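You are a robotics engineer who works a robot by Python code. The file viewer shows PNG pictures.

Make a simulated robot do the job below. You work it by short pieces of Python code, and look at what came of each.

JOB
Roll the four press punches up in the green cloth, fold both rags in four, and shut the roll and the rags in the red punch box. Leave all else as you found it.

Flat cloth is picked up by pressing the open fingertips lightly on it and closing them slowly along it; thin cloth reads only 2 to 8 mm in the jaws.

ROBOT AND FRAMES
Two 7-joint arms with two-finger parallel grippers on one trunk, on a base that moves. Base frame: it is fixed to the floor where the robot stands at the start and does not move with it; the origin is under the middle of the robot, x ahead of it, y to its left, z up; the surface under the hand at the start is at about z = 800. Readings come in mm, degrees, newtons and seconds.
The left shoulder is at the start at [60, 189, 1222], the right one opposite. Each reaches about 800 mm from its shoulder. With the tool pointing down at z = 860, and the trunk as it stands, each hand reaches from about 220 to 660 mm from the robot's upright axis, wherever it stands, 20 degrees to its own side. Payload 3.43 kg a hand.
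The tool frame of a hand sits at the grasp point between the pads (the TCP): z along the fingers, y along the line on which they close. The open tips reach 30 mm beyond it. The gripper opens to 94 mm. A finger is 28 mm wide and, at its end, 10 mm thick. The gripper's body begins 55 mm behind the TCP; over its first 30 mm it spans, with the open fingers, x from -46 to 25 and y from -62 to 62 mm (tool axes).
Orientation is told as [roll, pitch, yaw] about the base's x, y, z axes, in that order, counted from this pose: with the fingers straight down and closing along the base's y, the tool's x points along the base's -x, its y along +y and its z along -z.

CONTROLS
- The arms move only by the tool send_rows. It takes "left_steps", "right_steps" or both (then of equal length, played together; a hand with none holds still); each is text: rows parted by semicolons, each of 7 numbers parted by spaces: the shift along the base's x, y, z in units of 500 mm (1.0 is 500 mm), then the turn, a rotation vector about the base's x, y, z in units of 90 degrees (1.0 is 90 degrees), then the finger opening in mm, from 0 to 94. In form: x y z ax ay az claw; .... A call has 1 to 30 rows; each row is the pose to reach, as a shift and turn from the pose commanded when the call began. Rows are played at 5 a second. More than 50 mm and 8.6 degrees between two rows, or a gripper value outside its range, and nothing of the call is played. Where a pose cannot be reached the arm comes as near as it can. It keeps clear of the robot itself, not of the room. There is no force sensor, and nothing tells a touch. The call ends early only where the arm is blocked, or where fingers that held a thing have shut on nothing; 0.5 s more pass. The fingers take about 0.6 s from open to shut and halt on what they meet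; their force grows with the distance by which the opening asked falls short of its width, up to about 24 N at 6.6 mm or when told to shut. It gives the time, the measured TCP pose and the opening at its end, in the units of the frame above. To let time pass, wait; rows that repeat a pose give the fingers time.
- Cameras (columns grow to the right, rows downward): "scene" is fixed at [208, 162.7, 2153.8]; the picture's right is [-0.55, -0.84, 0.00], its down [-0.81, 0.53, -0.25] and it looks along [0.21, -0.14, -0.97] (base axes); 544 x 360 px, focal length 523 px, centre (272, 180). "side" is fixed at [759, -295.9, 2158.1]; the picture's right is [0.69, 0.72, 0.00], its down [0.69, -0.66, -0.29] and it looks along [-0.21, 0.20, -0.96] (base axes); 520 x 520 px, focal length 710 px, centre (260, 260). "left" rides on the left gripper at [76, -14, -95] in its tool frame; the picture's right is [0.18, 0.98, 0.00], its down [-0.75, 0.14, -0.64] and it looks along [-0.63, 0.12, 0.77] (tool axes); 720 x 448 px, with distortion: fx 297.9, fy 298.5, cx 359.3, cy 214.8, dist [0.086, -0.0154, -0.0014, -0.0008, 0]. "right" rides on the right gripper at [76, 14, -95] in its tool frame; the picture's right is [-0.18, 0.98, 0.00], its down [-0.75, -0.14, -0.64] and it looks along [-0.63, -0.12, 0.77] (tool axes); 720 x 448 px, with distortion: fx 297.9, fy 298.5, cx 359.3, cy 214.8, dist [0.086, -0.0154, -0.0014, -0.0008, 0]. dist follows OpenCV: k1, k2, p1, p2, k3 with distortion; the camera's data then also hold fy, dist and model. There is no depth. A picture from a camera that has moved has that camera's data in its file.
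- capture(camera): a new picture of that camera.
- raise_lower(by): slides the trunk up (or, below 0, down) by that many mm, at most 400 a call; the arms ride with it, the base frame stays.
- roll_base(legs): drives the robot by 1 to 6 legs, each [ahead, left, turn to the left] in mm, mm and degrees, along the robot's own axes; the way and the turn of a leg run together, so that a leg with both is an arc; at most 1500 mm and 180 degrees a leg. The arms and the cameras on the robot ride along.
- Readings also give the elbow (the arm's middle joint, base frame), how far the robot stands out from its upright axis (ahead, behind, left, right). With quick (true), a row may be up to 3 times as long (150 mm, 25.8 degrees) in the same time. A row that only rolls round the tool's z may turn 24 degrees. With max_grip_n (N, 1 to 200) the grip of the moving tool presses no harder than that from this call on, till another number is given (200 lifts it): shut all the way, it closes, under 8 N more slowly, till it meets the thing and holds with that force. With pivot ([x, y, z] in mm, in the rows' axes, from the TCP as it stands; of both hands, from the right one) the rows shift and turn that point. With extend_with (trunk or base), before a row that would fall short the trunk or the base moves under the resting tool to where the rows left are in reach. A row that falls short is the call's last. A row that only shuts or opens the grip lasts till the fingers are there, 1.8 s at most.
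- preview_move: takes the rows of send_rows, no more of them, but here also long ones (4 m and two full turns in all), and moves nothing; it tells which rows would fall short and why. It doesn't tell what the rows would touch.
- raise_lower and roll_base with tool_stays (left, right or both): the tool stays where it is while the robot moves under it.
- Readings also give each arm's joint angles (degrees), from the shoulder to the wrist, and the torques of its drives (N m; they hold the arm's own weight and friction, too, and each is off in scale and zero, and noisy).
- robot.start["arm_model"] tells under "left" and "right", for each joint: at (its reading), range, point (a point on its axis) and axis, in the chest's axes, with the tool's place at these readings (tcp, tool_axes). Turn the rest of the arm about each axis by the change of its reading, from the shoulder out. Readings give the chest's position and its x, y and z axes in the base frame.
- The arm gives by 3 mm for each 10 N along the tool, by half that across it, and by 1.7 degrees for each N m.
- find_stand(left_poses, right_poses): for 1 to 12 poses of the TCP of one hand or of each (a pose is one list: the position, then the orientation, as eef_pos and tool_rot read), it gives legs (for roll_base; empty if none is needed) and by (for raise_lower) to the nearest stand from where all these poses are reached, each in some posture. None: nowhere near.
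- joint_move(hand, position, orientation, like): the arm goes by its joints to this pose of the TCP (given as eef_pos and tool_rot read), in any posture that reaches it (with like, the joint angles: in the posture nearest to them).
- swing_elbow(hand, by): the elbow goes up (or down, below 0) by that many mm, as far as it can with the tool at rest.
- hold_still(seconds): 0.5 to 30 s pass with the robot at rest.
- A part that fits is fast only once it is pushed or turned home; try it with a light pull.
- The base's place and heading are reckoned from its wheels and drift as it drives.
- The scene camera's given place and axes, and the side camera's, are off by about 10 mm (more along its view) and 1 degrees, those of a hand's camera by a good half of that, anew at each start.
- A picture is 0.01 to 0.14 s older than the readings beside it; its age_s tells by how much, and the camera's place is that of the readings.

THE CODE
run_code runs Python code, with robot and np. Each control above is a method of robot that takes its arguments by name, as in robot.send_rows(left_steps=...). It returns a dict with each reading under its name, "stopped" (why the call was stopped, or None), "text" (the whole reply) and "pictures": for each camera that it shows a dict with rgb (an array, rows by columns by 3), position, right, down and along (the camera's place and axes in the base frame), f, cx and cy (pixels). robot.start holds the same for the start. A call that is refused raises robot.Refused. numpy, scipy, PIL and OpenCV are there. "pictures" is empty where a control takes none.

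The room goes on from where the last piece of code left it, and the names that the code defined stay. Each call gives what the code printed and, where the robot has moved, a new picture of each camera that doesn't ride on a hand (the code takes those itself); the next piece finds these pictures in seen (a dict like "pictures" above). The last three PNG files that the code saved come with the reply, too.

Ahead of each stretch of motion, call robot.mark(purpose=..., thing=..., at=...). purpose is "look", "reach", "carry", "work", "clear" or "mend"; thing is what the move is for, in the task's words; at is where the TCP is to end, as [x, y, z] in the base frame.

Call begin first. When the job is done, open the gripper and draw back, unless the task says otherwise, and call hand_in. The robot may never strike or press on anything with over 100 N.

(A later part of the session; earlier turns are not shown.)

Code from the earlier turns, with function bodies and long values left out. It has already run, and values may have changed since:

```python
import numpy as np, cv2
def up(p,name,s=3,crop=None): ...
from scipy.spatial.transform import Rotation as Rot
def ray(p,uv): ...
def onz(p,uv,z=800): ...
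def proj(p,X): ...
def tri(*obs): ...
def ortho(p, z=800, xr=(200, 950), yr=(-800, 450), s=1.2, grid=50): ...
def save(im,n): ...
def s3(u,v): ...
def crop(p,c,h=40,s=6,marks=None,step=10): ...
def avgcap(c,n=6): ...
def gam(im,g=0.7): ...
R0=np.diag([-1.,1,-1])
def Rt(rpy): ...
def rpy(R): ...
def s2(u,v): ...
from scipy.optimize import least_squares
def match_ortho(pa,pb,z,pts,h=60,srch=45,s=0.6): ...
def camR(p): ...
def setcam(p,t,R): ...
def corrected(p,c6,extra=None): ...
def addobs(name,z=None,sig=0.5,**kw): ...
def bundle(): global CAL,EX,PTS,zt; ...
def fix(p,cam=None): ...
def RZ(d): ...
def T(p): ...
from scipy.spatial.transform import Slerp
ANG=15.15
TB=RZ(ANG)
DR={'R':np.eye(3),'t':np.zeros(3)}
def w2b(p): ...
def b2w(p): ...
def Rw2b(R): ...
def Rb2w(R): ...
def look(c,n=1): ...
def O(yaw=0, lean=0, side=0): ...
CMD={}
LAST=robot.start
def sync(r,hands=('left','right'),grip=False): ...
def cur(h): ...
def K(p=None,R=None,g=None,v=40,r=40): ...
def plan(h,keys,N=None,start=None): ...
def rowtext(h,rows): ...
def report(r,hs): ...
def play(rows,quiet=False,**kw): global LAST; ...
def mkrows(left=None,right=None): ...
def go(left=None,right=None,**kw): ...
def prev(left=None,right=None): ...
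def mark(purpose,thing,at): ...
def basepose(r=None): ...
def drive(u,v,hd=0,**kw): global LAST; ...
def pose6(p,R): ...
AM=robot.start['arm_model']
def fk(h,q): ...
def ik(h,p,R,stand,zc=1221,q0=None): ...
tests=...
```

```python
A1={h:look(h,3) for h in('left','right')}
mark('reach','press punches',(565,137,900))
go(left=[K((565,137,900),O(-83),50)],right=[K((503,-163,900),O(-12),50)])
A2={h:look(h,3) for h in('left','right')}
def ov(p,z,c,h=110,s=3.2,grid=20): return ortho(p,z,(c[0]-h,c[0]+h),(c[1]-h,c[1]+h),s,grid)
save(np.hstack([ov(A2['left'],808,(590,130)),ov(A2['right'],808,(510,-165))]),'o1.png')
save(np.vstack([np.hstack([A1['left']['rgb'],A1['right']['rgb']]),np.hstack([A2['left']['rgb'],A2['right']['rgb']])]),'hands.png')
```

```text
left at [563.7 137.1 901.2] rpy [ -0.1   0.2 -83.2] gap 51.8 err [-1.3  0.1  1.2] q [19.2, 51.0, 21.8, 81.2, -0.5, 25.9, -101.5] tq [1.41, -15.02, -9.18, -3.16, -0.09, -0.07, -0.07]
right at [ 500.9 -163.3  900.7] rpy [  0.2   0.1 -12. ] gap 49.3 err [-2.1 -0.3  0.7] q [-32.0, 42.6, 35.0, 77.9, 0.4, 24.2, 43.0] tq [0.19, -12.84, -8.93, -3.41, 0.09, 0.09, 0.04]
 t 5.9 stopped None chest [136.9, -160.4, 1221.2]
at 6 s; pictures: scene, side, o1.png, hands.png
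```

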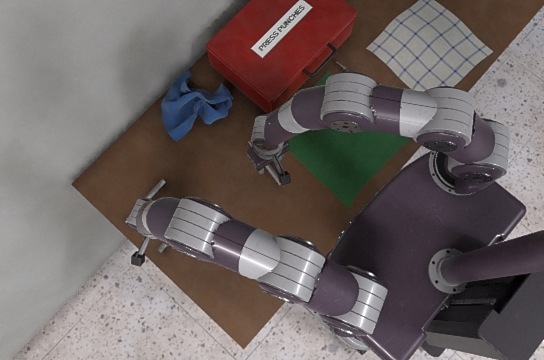

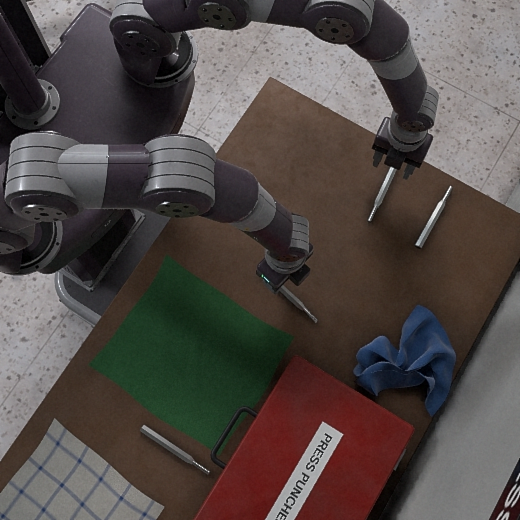

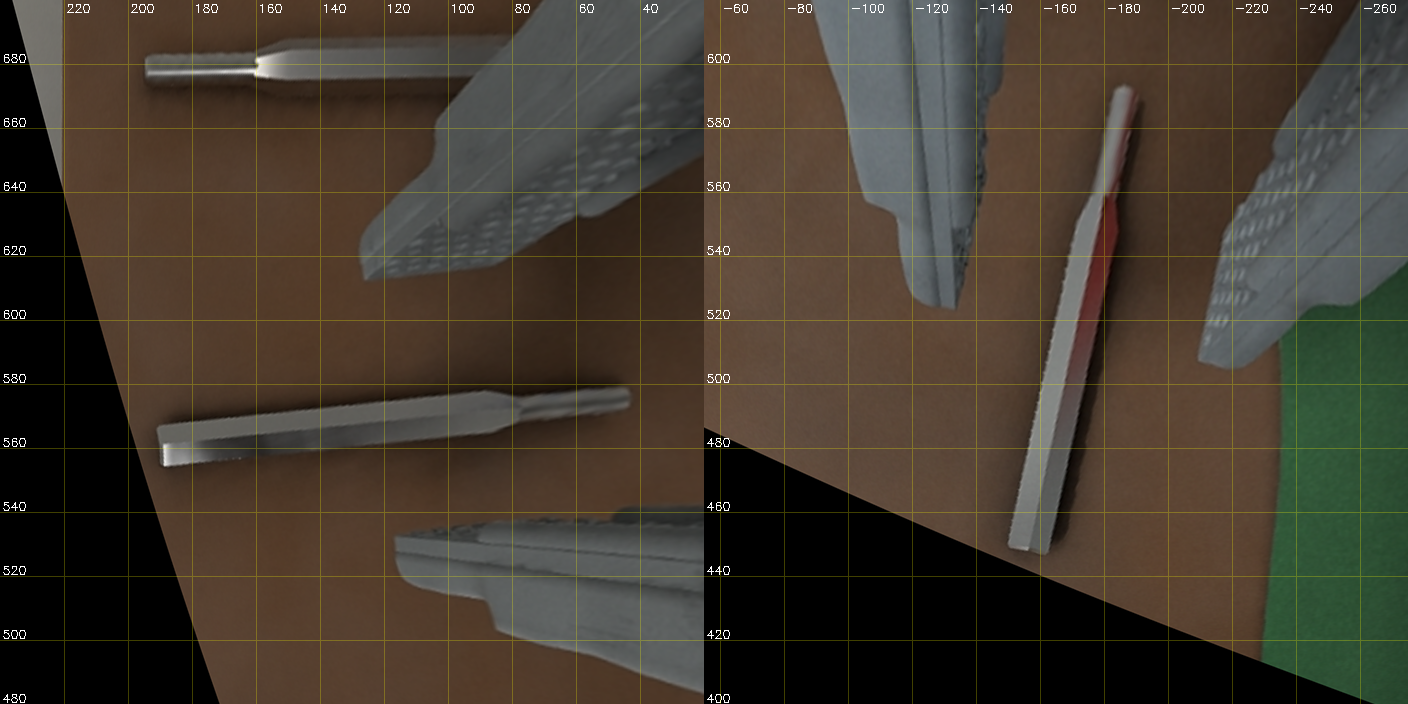

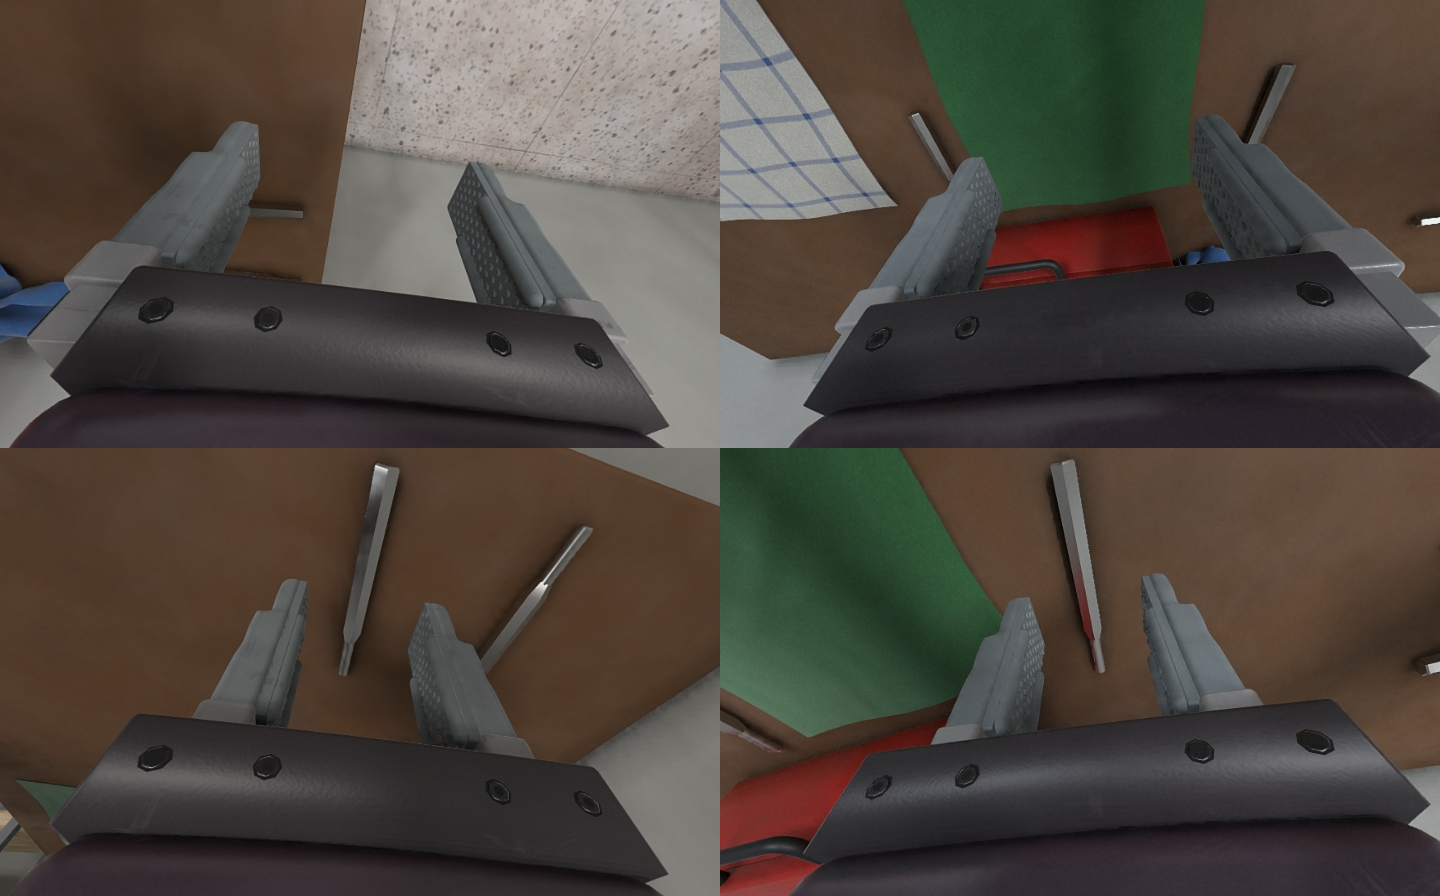

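```python
DR['t']=TB@np.array([1.0,-4.3,0])
mark('reach','press punches',(566.2,132.4,833))
go(left=[K((566.2,132.4,860),O(-83.6),40,v=30,r=15),K((566.2,132.4,833),v=18)],right=[K((508,-164.4,860),O(-12.1),40,v=30,r=15),K((508,-164.4,833),v=18)])
def grip(left=None,right=None,n=1,**kw):
    rows={h:[(cur(h)[0],cur(h)[1],g)]*n for h,g in(('left',left),('right',right)) if g is not None}
    return play(rows,**kw)
grip(0,0)
A3={h:look(h) for h in('left','right')}
save(np.hstack([A3['left']['rgb'],A3['right']['rgb']]),'hands.png')
```

```text
left at [564.9 131.8 833.5] rpy [ -0.4   0.  -83.8] gap 39.7 err [-1.3 -0.6  0.5] q [17.9, 61.8, 22.5, 73.7, -0.4, 22.2, -100.8] tq [1.65, -16.1, -8.59, -3.33, -0.05, -0.14, -0.12]
right at [ 506.3 -165.   833.8] rpy [ -0.    0.2 -11.8] gap 40.3 err [-1.7 -0.6  0.8] q [-30.9, 54.4, 35.0, 69.8, 0.4, 20.7, 41.9] tq [0.69, -14.46, -7.81, -2.64, 0.08, -0.07, -0.03]
 t 7.1 stopped None chest [137.3, -160.2, 1221.2]
left at [564.7 131.9 840.6] rpy [  0.3  -0.2 -83.6] gap 0.0 err [-1.5 -0.5  7.6] q [18.2, 61.2, 22.4, 73.9, 0.6, 22.2, -101.9] tq [1.2, -9.55, -5.16, -1.99, 0.08, 0.3, -0.1]
right at [ 506.1 -165.1  838.1] rpy [  0.2  -0.1 -11.9] gap 0.0 err [-1.9 -0.7  5.1] q [-30.9, 54.3, 34.8, 69.6, 0.3, 21.1, 42.0] tq [0.46, -9.52, -5.25, -1.26, 0.08, 0.27, -0.01]
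 t 7.6 stopped None chest [134.0, -163.1, 1221.9]
at 8 s; pictures: scene, side, hands.png
```

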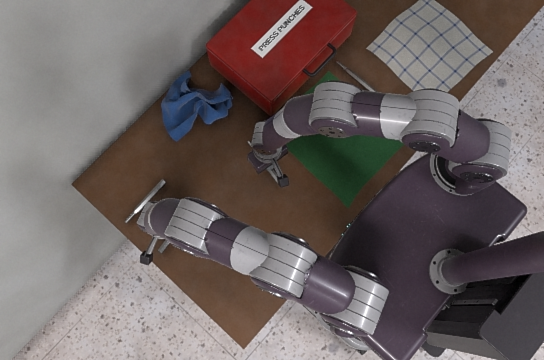

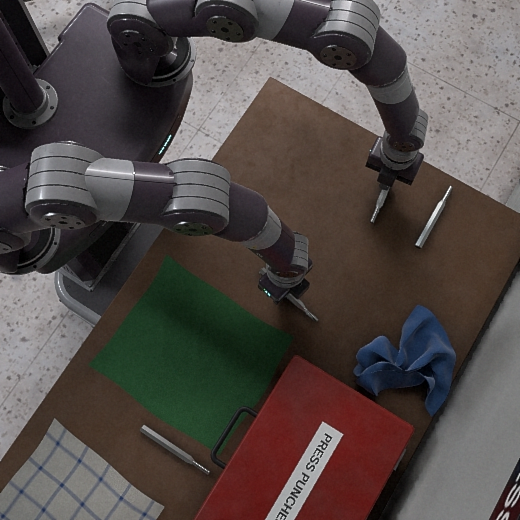

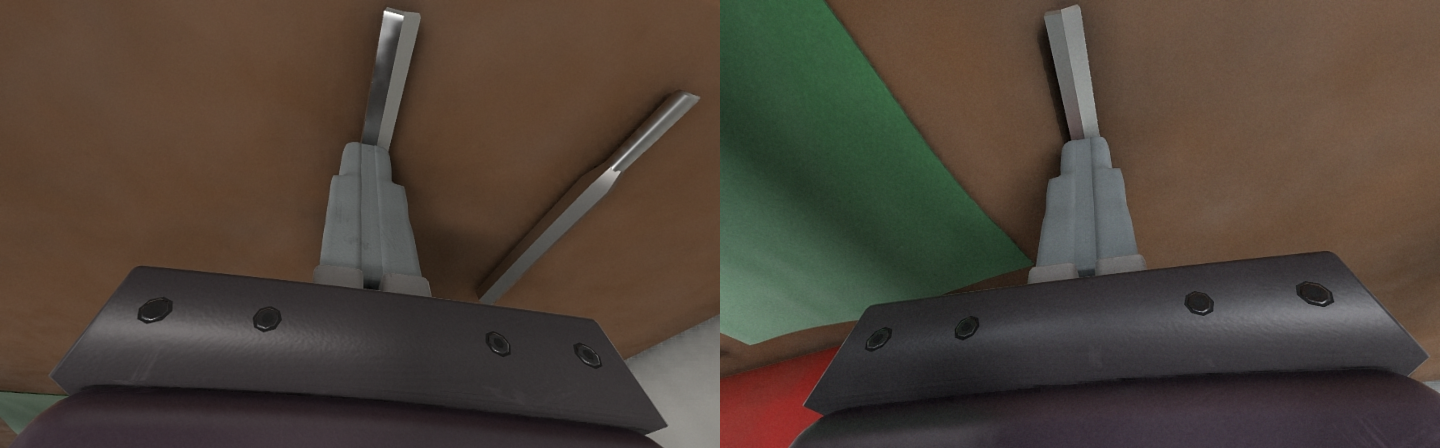

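```python
def zscan(pa,pb,c,h,zs):
    out=[]
    for z in zs:
        A=ortho(pa,z,(c[0]-h,c[0]+h),(c[1]-h,c[1]+h),4,0).astype(np.float32);B=ortho(pb,z,(c[0]-h,c[0]+h),(c[1]-h,c[1]+h),4,0).astype(np.float32)
        out.append(np.hstack([A,B]))
    return out
A3={h:look(h,3) for h in('left','right')}
save(np.vstack([np.hstack([ov(A2['left'],806,(670,170),40,6,10),ov(A3['left'],806,(670,170),40,6,10)]),np.hstack([ov(A2['right'],802,(560,-250),40,6,10),ov(A3['right'],802,(560,-250),40,6,10)])]),'o1.png')
print(tri((A2['right'],(781.5-720,737-448)),(A3['right'],(751.5-720,344))))
print(tri((A2['left'],(588,528-448)),(A3['left'],(690,94))))
save(np.hstack([crop(A3['left'],(375,100),(70,100),5),crop(A3['right'],(355,100),(70,100),5)]),'o2.png')
```

```text
(array([ 575.8, -544.2,  780.2]), [9.3, 9.3])
(array([683.6, 196.2, 801.7]), [2.6, 2.6])
at 8 s; pictures: o1.png, o2.png
```

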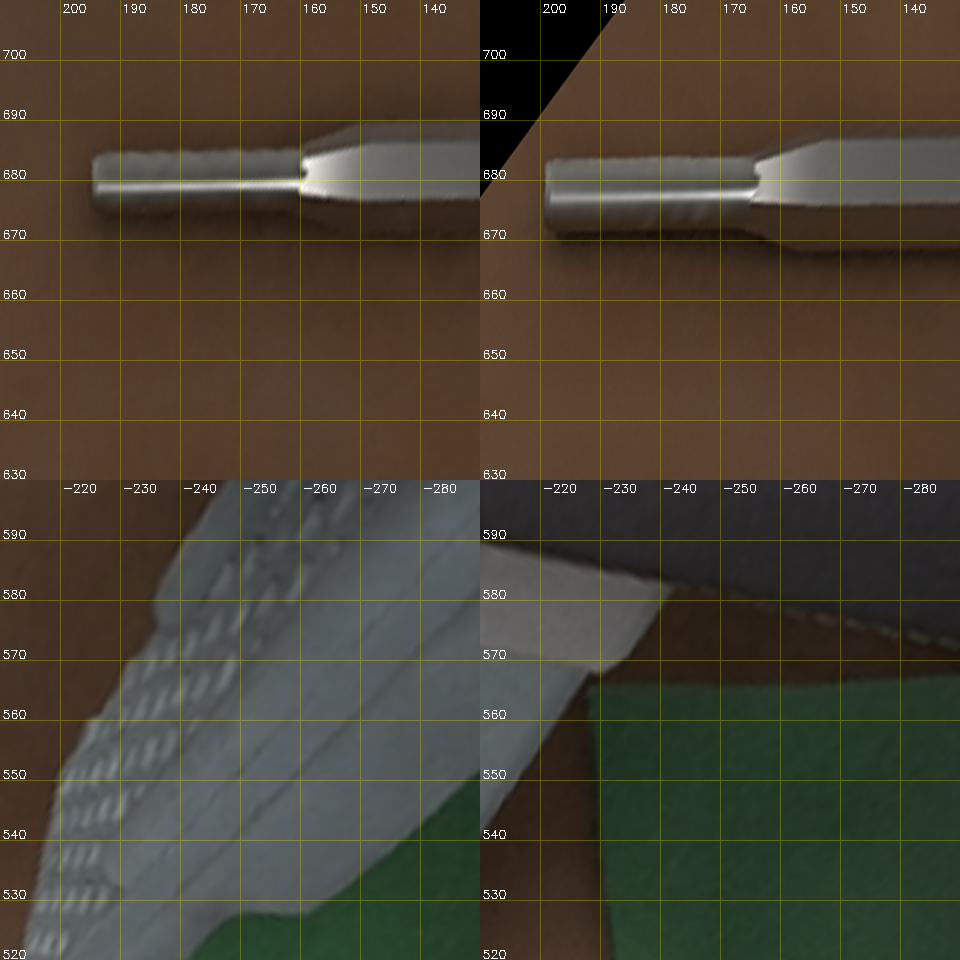

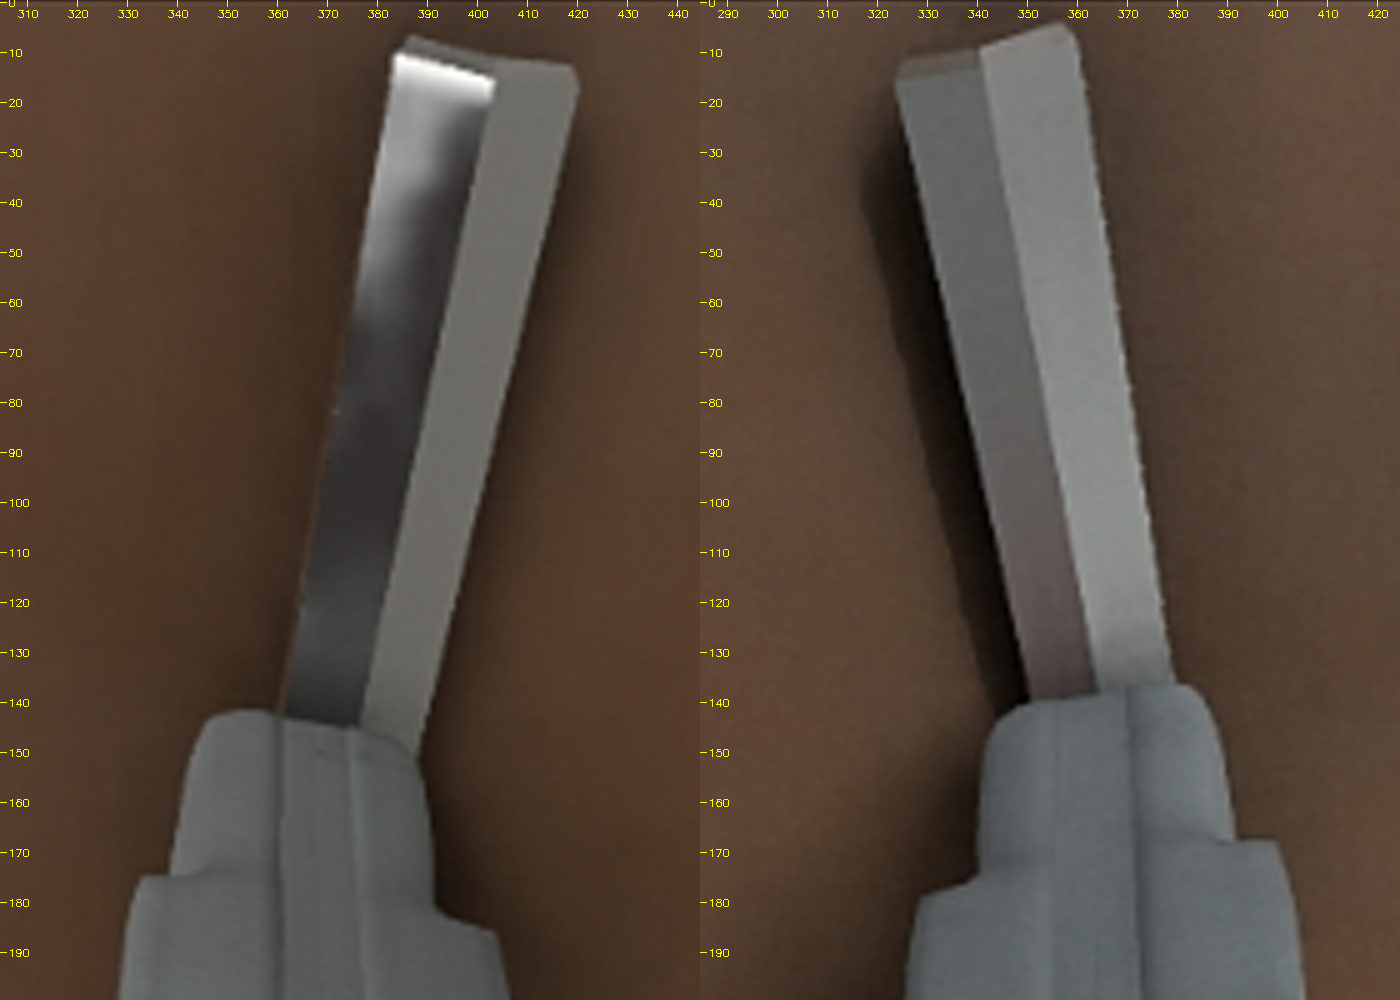

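```python
mark('mend','press punches',(566.2,132.4,829))
go(left=[K((566.8,132.4,841),None,12,v=10,r=0),K(None,None,34,r=0),K((566.8,132.4,829),v=8)],right=[K((509,-164.4,839),None,12,v=10,r=0),K(None,None,34,r=0),K((509,-164.4,826.5),v=8)])
grip(0,0)
A3={h:look(h) for h in('left','right')}
save(np.hstack([A3['left']['rgb'],A3['right']['rgb']]),'hands.png')
```

```text
left at [566.8 132.6 839.7] rpy [  1.    0.1 -83.6] gap 33.3 err [-0.   0.2 10.7] q [18.1, 61.0, 22.7, 74.1, 0.3, 21.4, -101.5] tq [1.15, -6.6, -2.98, -1.22, -0.06, -0.34, -0.08]
right at [ 507.1 -165.   827.1] rpy [ -0.   -0.1 -11.8] gap 34.2 err [-1.9 -0.6  0.6] q [-30.9, 56.4, 34.5, 68.0, 0.0, 21.0, 42.3] tq [0.21, -14.17, -8.07, -2.71, -0.02, 0.03, 0.02]
 t 9.6 stopped None chest [134.5, -162.6, 1221.4]
left at [570.2 132.9 840.7] rpy [  0.8   0.1 -83.5] gap 0.0 err [ 3.4  0.5 11.7] q [18.1, 61.2, 22.3, 73.6, 0.3, 22.0, -101.4] tq [1.93, -3.71, 0.36, 1.76, -0.15, 1.06, -0.14]
right at [ 508.1 -164.4  827.4] rpy [ -0.   -0.1 -11.8] gap 14.4 err [-0.9 -0.   0.9] q [-31.0, 56.2, 34.6, 68.3, -0.1, 20.9, 42.4] tq [0.2, -14.41, -7.89, -2.63, 0.12, 0.08, -0.02]
 t 10.6 stopped None chest [136.1, -162.4, 1221.4]
at 11 s; pictures: scene, side, hands.png
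```

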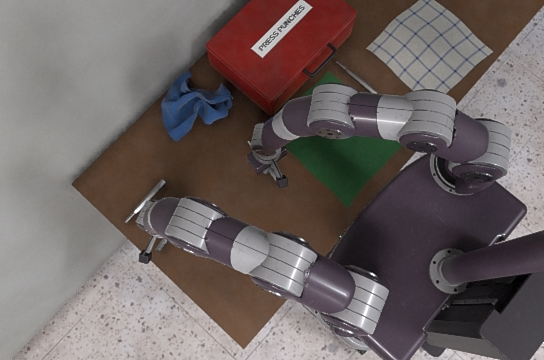

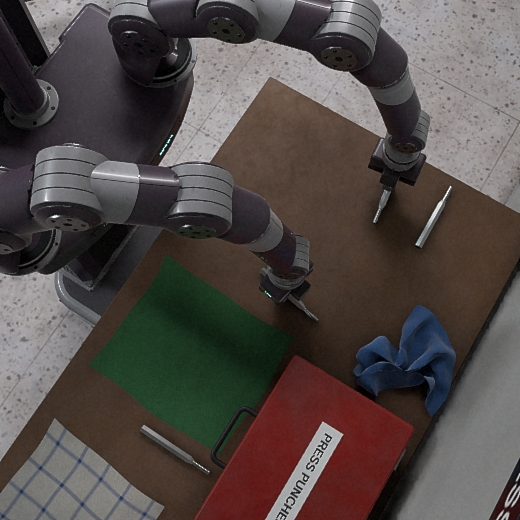

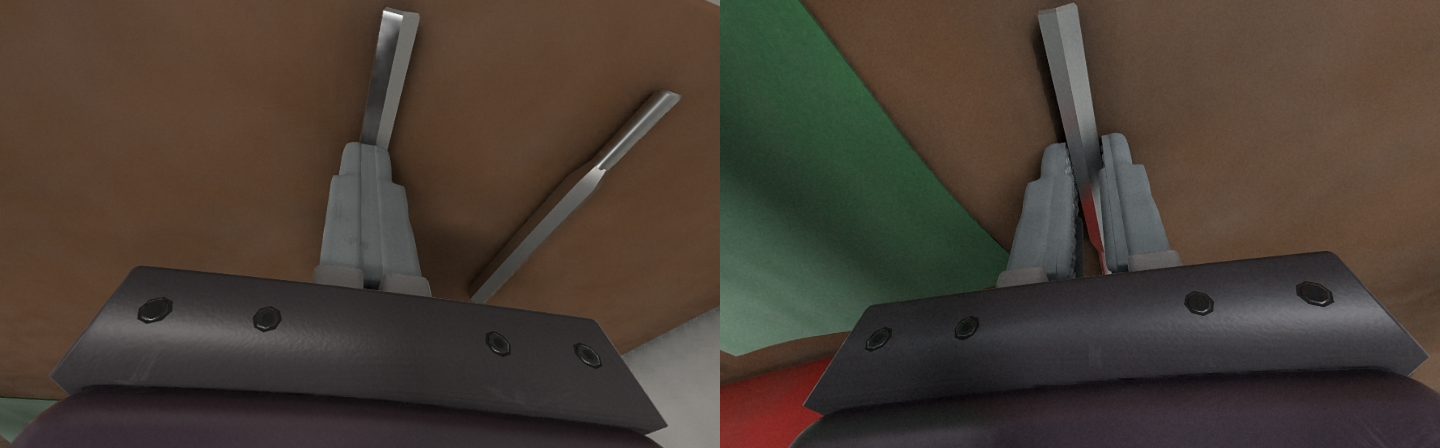

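```python
mark('carry','press punches',(386,-368,850))
go(left=[K((567,132.4,858),None,0,v=15,r=0),K((567,132.4,860),None,44,r=0)],
   right=[K((507,-166,880),None,0,v=25,r=30),K((386,-345,885),O(-90),r=25),K((386,-345,852),v=20)])
A3={h:look(h,3) for h in('left','right')}
save(np.hstack([A3['left']['rgb'],A3['right']['rgb']]),'hands.png')
save(np.hstack([ov(A3['left'],805,(590,130)),ov(A3['right'],801,(370,-356),160,2.2)]),'o1.png')
```

```text
left at [565.7 131.9 861. ] rpy [ -0.1  -0.2 -83.5] gap 43.5 err [-1.3 -0.5  1. ] q [18.1, 57.2, 22.6, 76.6, 0.3, 23.6, -101.4] tq [1.47, -14.65, -8.96, -4.03, -0.12, -0.05, -0.1]
right at [ 383.7 -344.7  852.6] rpy [  0.    0.  -89.9] gap 14.4 err [-2.3  0.3  0.6] q [-8.2, 30.4, 57.0, 100.1, 0.0, -7.7, 97.6] tq [0.01, -9.11, -6.17, -0.47, -0.02, 0.05, 0.03]
 t 14.1 stopped None chest [137.2, -160.9, 1221.4]
at 14 s; pictures: scene, side, hands.png, o1.png
```

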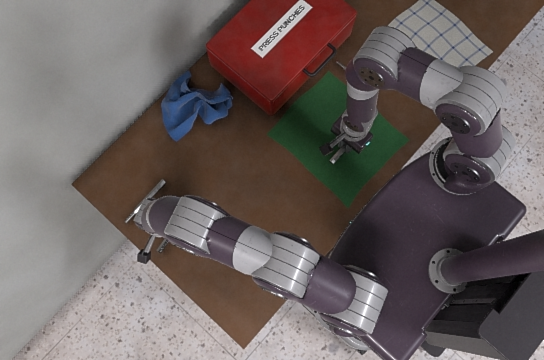

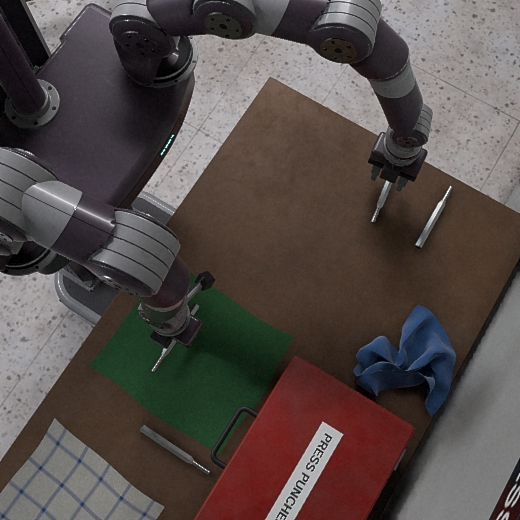

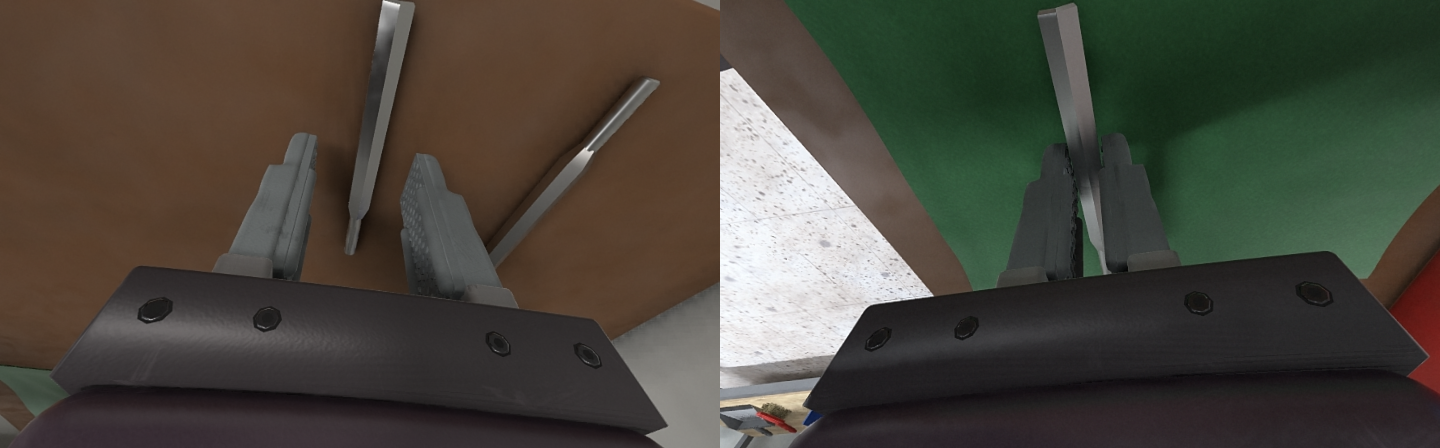

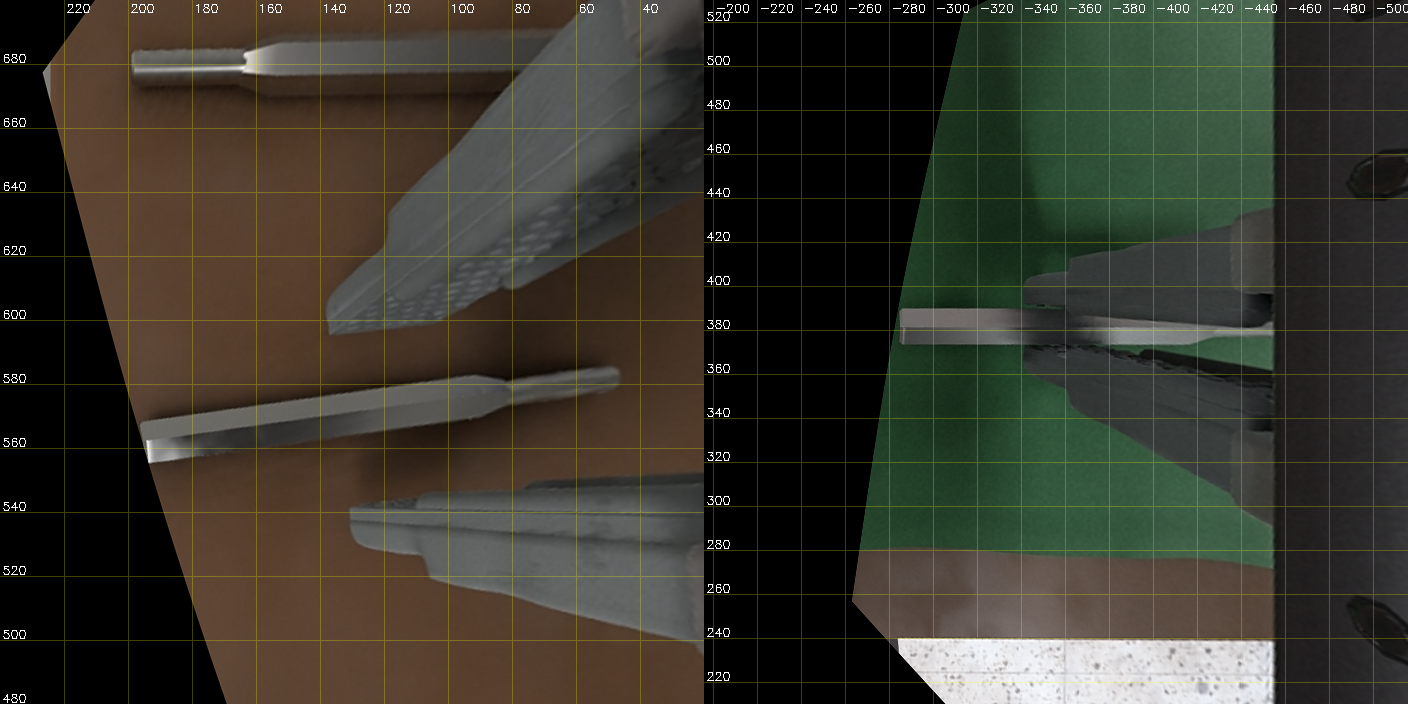

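```python
mark('carry','press punches',(395,-345,829))
go(left=[K((571,133.6,850),O(-82.1),40,v=12,r=6),K((571,133.6,827.8),v=12)],right=[K((396,-345,840),v=12,r=6),K((396,-345,829),v=6)])
grip(left=0,right=26)
A3={h:look(h) for h in('left','right')}
save(np.hstack([A3['left']['rgb'],A3['right']['rgb']]),'hands.png')
```

```text
left at [569.5 133.5 829.1] rpy [  0.    0.1 -82.4] gap 40.6 err [-1.5 -0.1  1.3] q [18.1, 63.1, 22.3, 72.0, -0.1, 22.5, -99.7] tq [1.77, -15.6, -8.66, -3.4, -0.05, -0.12, -0.04]
right at [ 394.8 -344.7  830. ] rpy [  0.    0.  -89.9] gap 14.4 err [-1.2  0.3  1. ] q [-7.8, 35.9, 56.7, 94.8, 0.0, -7.5, 97.2] tq [0.18, -10.37, -5.85, 0.26, 0.12, 0.05, -0.08]
 t 15.5 stopped None chest [137.4, -160.9, 1221.4]
left at [569.6 133.4 829.1] rpy [  0.    0.  -82.4] gap 14.7 err [-1.4 -0.2  1.3] q [18.1, 63.2, 22.2, 71.9, 0.0, 22.6, -99.8] tq [1.38, -14.93, -8.98, -3.46, -0.06, 0.1, -0.15]
right at [ 395.  -344.9  829.5] rpy [ -0.1   0.  -89.9] gap 25.6 err [-1.   0.1  0.5] q [-7.8, 36.0, 56.6, 94.7, 0.1, -7.4, 97.1] tq [-0.04, -9.9, -5.61, -0.01, 0.16, -0.01, -0.05]
 t 16.0 stopped None chest [137.3, -160.9, 1221.4]
at 16 s; pictures: scene, side, hands.png
```

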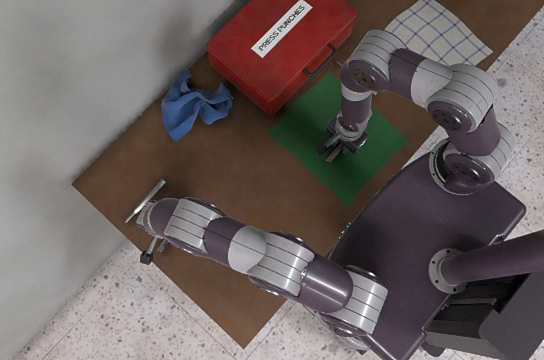

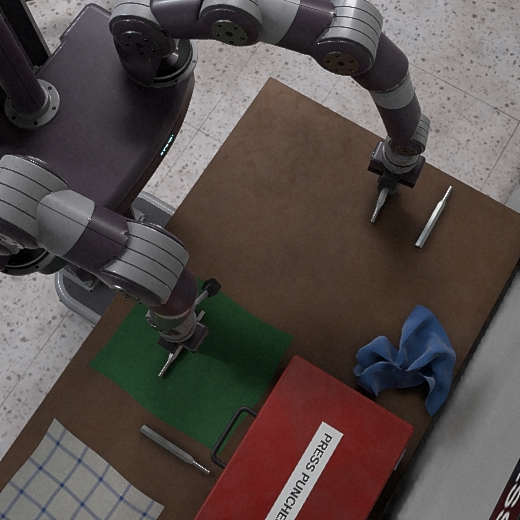

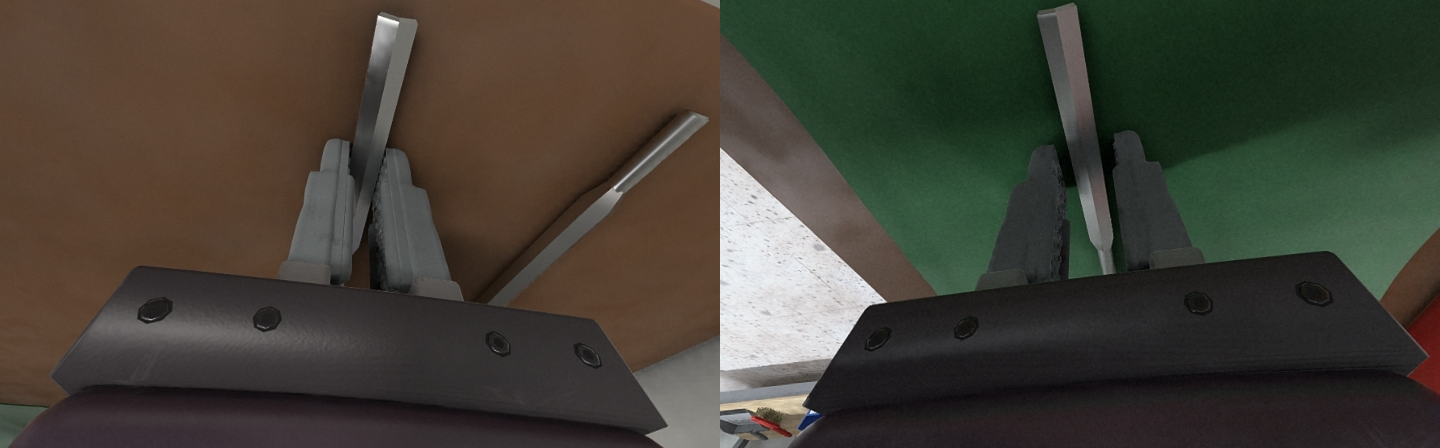

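```python
mark('carry','press punches',(364,-345,855))
go(left=[K((566,128,890),None,0,v=30,r=40),K((365,-345,895),O(-90),v=45,r=30),K((365,-345,856),v=25)],
   right=[K((396,-345,890),None,30,v=30,r=30),K((484,-523.7,895),O(0),40,r=25),K((484,-523.7,865),v=25)])
A3={h:look(h,3) for h in('left','right')}
save(np.hstack([A3['left']['rgb'],A3['right']['rgb']]),'hands.png')
save(np.hstack([ov(A3['left'],807,(380,-356)),ov(A3['right'],803,(490,-524))]),'o1.png')
```

```text
left at [ 364.2 -345.2  856.6] rpy [  0.    0.  -89.9] gap 14.4 err [-0.8 -0.2  0.6] q [-57.5, 52.1, 28.1, 81.6, 0.0, 17.9, -31.9] tq [1.9, -15.57, -9.06, -3.04, -0.12, -0.06, -0.03]
right at [ 482.7 -524.5  864.7] rpy [ 0.2  0.  -0.2] gap 40.6 err [-1.3 -0.8 -0.3] q [23.0, 51.8, 20.6, 98.0, 0.9, 9.6, -24.3] tq [0.11, -12.91, -7.05, -1.82, 0.06, 0.02, 0.01]
 t 20.3 stopped None chest [137.5, -163.8, 1218.7]
at 20 s; pictures: scene, side, hands.png, o1.png
```

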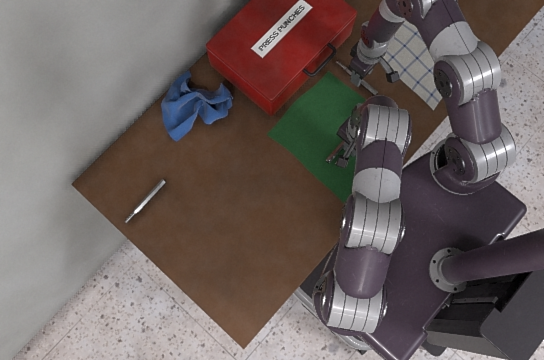

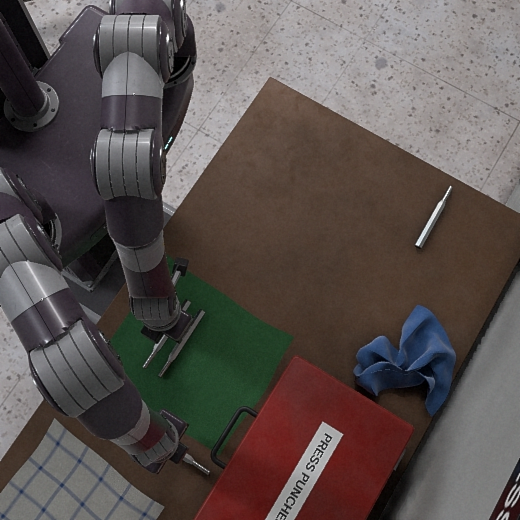

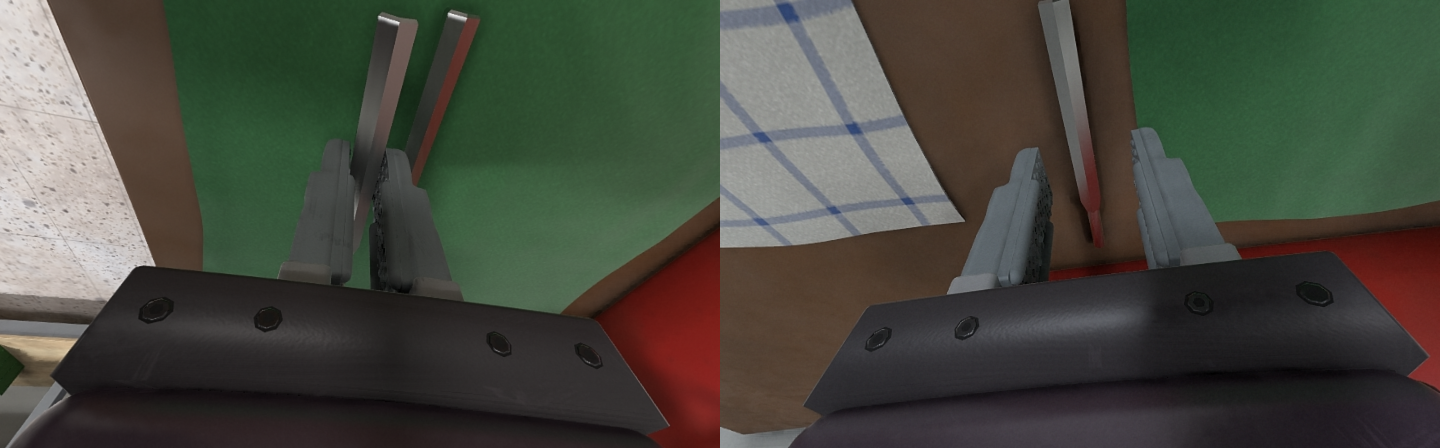

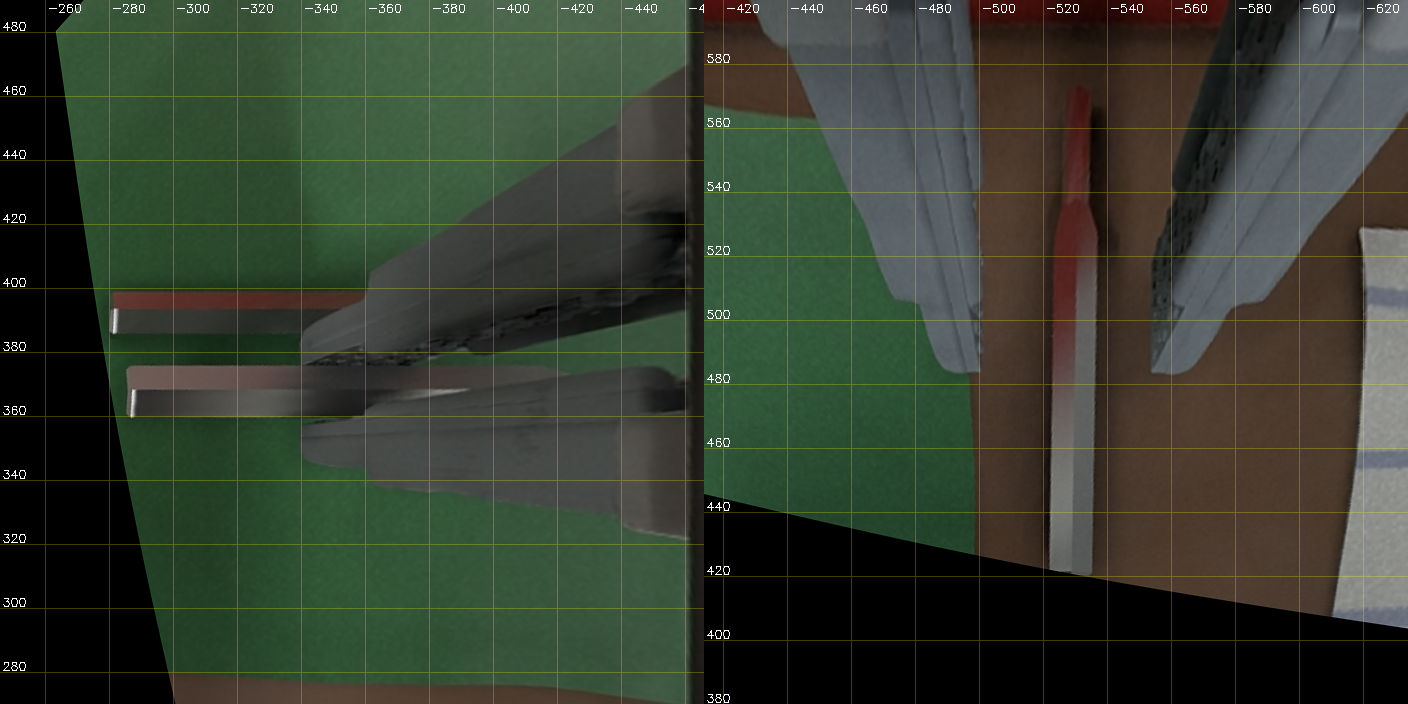

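```python
mark('carry','press punches',(362.5,-342,830))
go(left=[K((362.5,-342,845),v=12,r=6),K((362.5,-342,830),v=8)],right=[K((484.5,-529,848),O(-0.7),34,v=12,r=6),K((484.5,-529,826.5),v=10)])
grip(left=21,right=0)
A3={h:look(h) for h in('left','right')}
save(np.hstack([A3['left']['rgb'],A3['right']['rgb']]),'hands.png')
```

```text
left at [ 361.  -342.2  830.5] rpy [  0.    0.  -89.9] gap 14.4 err [-1.5 -0.2  0.5] q [-57.7, 56.1, 28.8, 79.2, 0.0, 15.8, -31.7] tq [1.55, -15.32, -8.58, -3.02, -0.06, -0.1, -0.04]
right at [ 483.2 -529.1  826.8] rpy [ 0.  -0.1 -0.6] gap 34.6 err [-1.3 -0.1  0.3] q [23.6, 58.4, 21.3, 92.7, 0.1, 7.4, -23.6] tq [0.02, -13.82, -7.08, -1.16, 0.03, -0.05, 0.03]
 t 21.6 stopped None chest [137.8, -163.9, 1218.7]
left at [ 361.1 -342.3  830.9] rpy [ -0.1   0.  -89.9] gap 20.5 err [-1.4 -0.3  0.9] q [-57.7, 56.1, 28.7, 79.1, 0.1, 16.0, -31.8] tq [0.96, -14.85, -8.13, -3.1, -0.08, 0.0, -0.15]
right at [ 483.3 -529.   826.9] rpy [ 0.1 -0.1 -0.6] gap 14.7 err [-1.2  0.   0.4] q [23.6, 58.4, 21.2, 92.6, 0.6, 7.5, -24.1] tq [0.06, -13.8, -7.24, -1.8, 0.13, -0.06, -0.05]
 t 22.2 stopped None chest [137.4, -163.7, 1218.8]
at 22 s; pictures: scene, side, hands.png
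```

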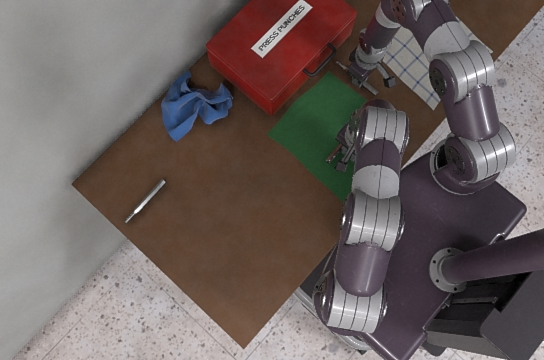

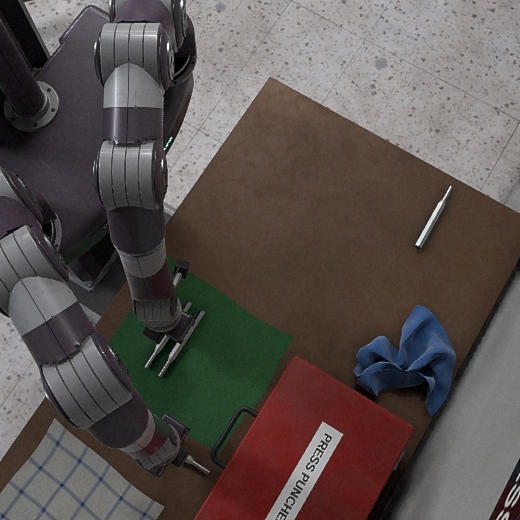

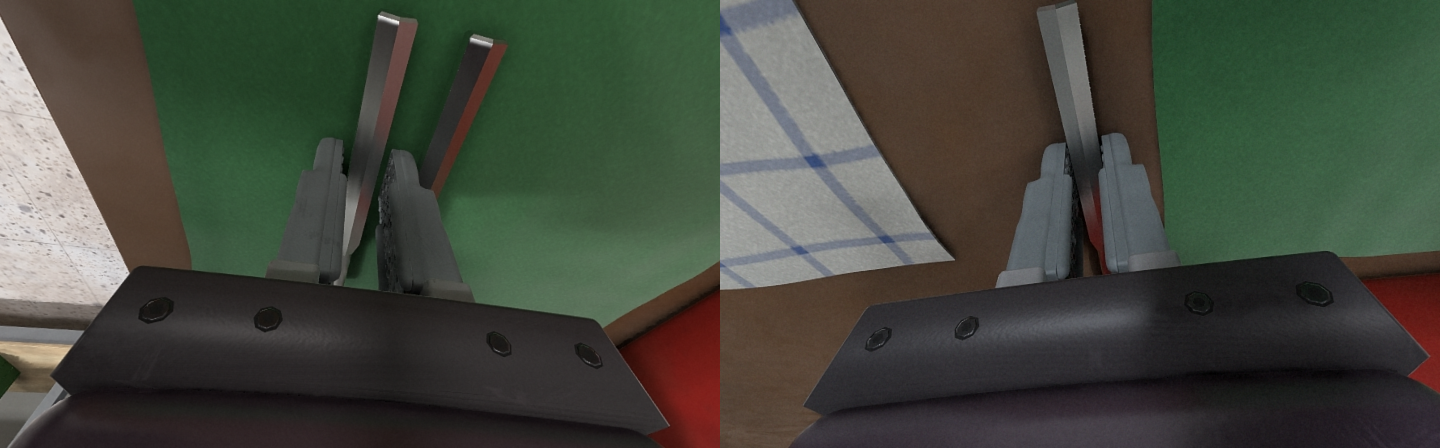

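```python
mark('carry','press punches',(380,-345,862))
go(left=[K((362.5,-342,890),None,21,v=30,r=30),K((683.5,114,900),O(-87.8),42,v=45,r=25),K((683.5,114,868),v=25)],
   right=[K((480,-529,885),None,0,v=25,r=30),K((380.5,-345,895),O(-90),r=20),K((380.5,-345,862),v=20)])
A3={h:look(h,3) for h in('left','right')}
save(np.hstack([A3['left']['rgb'],A3['right']['rgb']]),'hands.png')
save(np.hstack([ov(A3['left'],805,(680,114)),ov(A3['right'],805,(380,-356))]),'o1.png')
```

```text
left at [682.5 113.6 868.7] rpy [ -0.   -0.1 -87.8] gap 42.6 err [-1.  -0.4  0.7] q [12.5, 78.3, 8.1, 44.5, 0.1, 49.0, -99.9] tq [1.3, -17.98, -11.1, -5.17, -0.16, -0.1, -0.08]
right at [ 378.5 -345.3  862.1] rpy [  0.1  -0.4 -89.7] gap 14.4 err [-2.  -0.3  0.1] q [-8.6, 14.8, 75.0, 90.4, 44.8, -0.5, 53.0] tq [0.0, -7.72, -6.85, -0.6, 0.05, -0.04, 0.03]
 t 26.8 stopped None chest [137.2, -161.3, 1218.9]
at 27 s; pictures: scene, side, hands.png, o1.png
```

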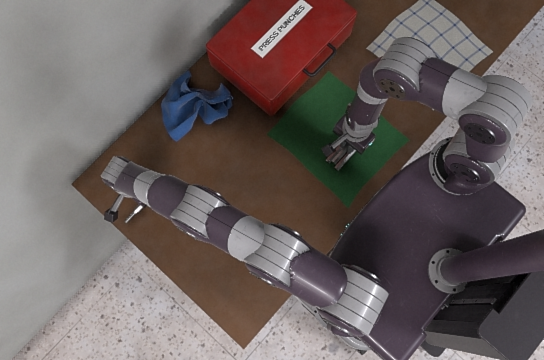

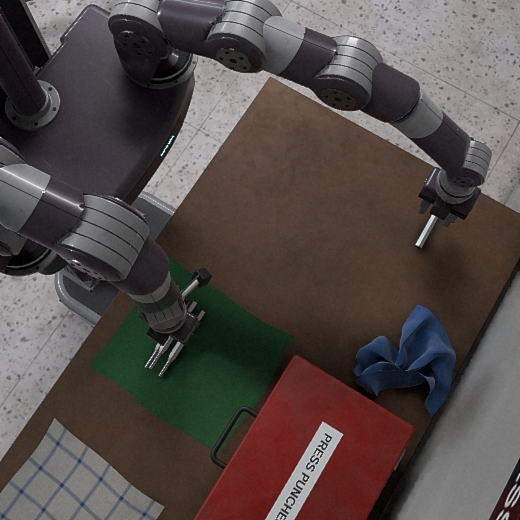

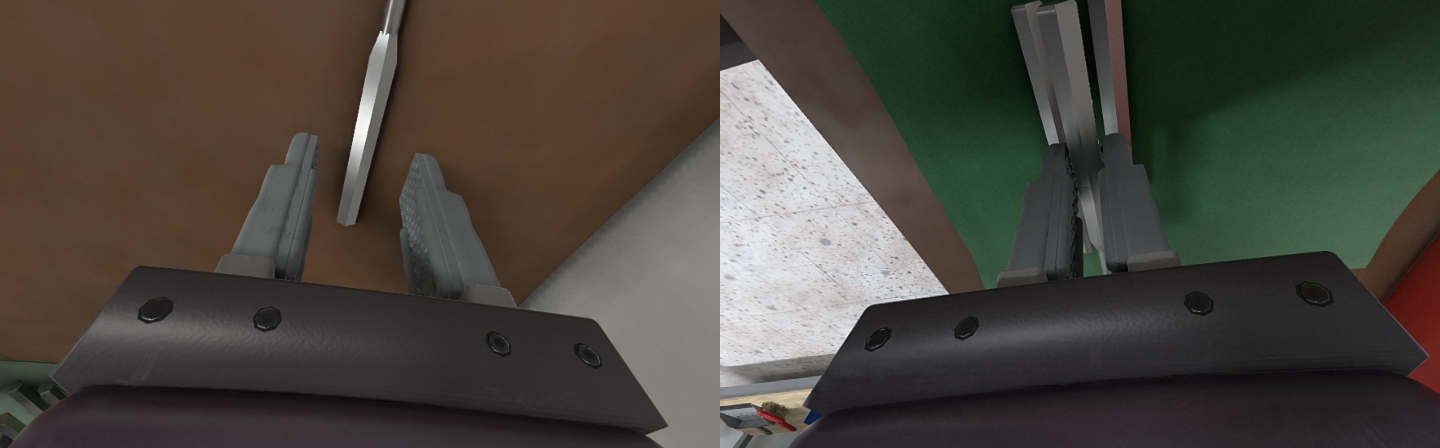

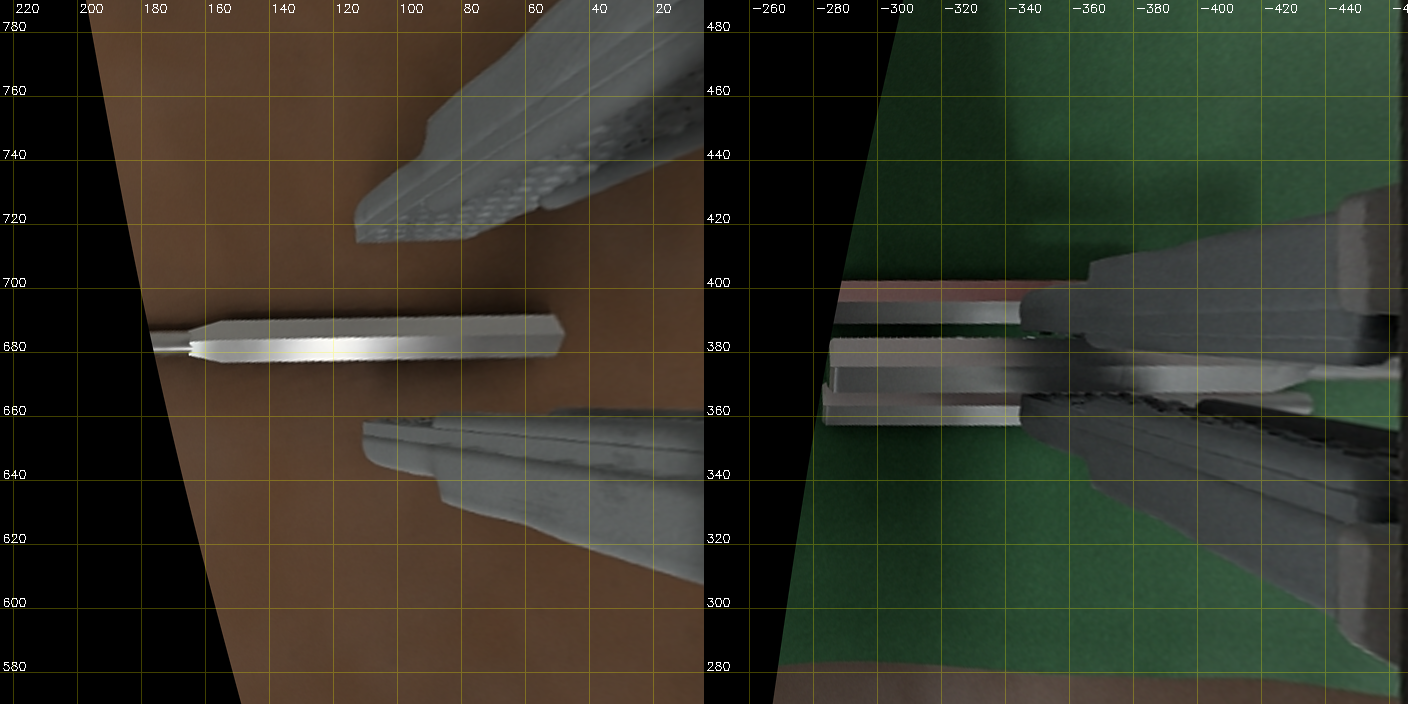

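```python
mark('carry','press punches',(381.5,-345,842))
go(left=[K((685.3,113,850),O(-88.5),38,v=14,r=6),K((685.3,113,827.5),v=10)],right=[K((381.6,-345,850),v=8,r=4),K((381.6,-345,841.5),v=5)])
grip(left=0,right=24)
A3={h:look(h) for h in('left','right')}
save(np.hstack([A3['left']['rgb'],A3['right']['rgb']]),'hands.png')
```

```text
left at [684.5 112.8 827.8] rpy [ -0.1  -0.1 -88.3] gap 37.4 err [-0.8 -0.2  0.3] q [12.4, 88.2, 5.0, 36.5, 0.1, 50.3, -100.3] tq [1.38, -17.76, -10.34, -5.45, -0.09, -0.1, -0.13]
right at [ 380.1 -345.5  841.5] rpy [  0.1  -0.4 -89.7] gap 14.4 err [-1.5 -0.5  0. ] q [-8.5, 17.3, 79.3, 83.6, 44.8, -0.5, 53.0] tq [0.5, -8.57, -6.37, -0.78, 0.03, 0.04, 0.02]
 t 28.4 stopped None chest [137.2, -161.2, 1218.9]
left at [684.1 112.7 827.7] rpy [ -0.2  -0.1 -88.3] gap 14.7 err [-1.2 -0.3  0.2] q [12.4, 88.1, 5.1, 36.7, 0.1, 50.3, -100.3] tq [1.61, -18.87, -11.33, -5.61, -0.19, -0.08, -0.13]
right at [ 380.5 -345.7  842. ] rpy [ -0.   -0.4 -89.9] gap 24.6 err [-1.1 -0.7  0.5] q [-8.5, 17.5, 78.8, 84.0, 44.7, -0.6, 53.0] tq [0.08, -8.11, -6.31, -0.97, 0.08, 0.02, 0.03]
 t 29.5 stopped None chest [137.3, -161.1, 1218.9]
at 30 s; pictures: scene, side, hands.png
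```

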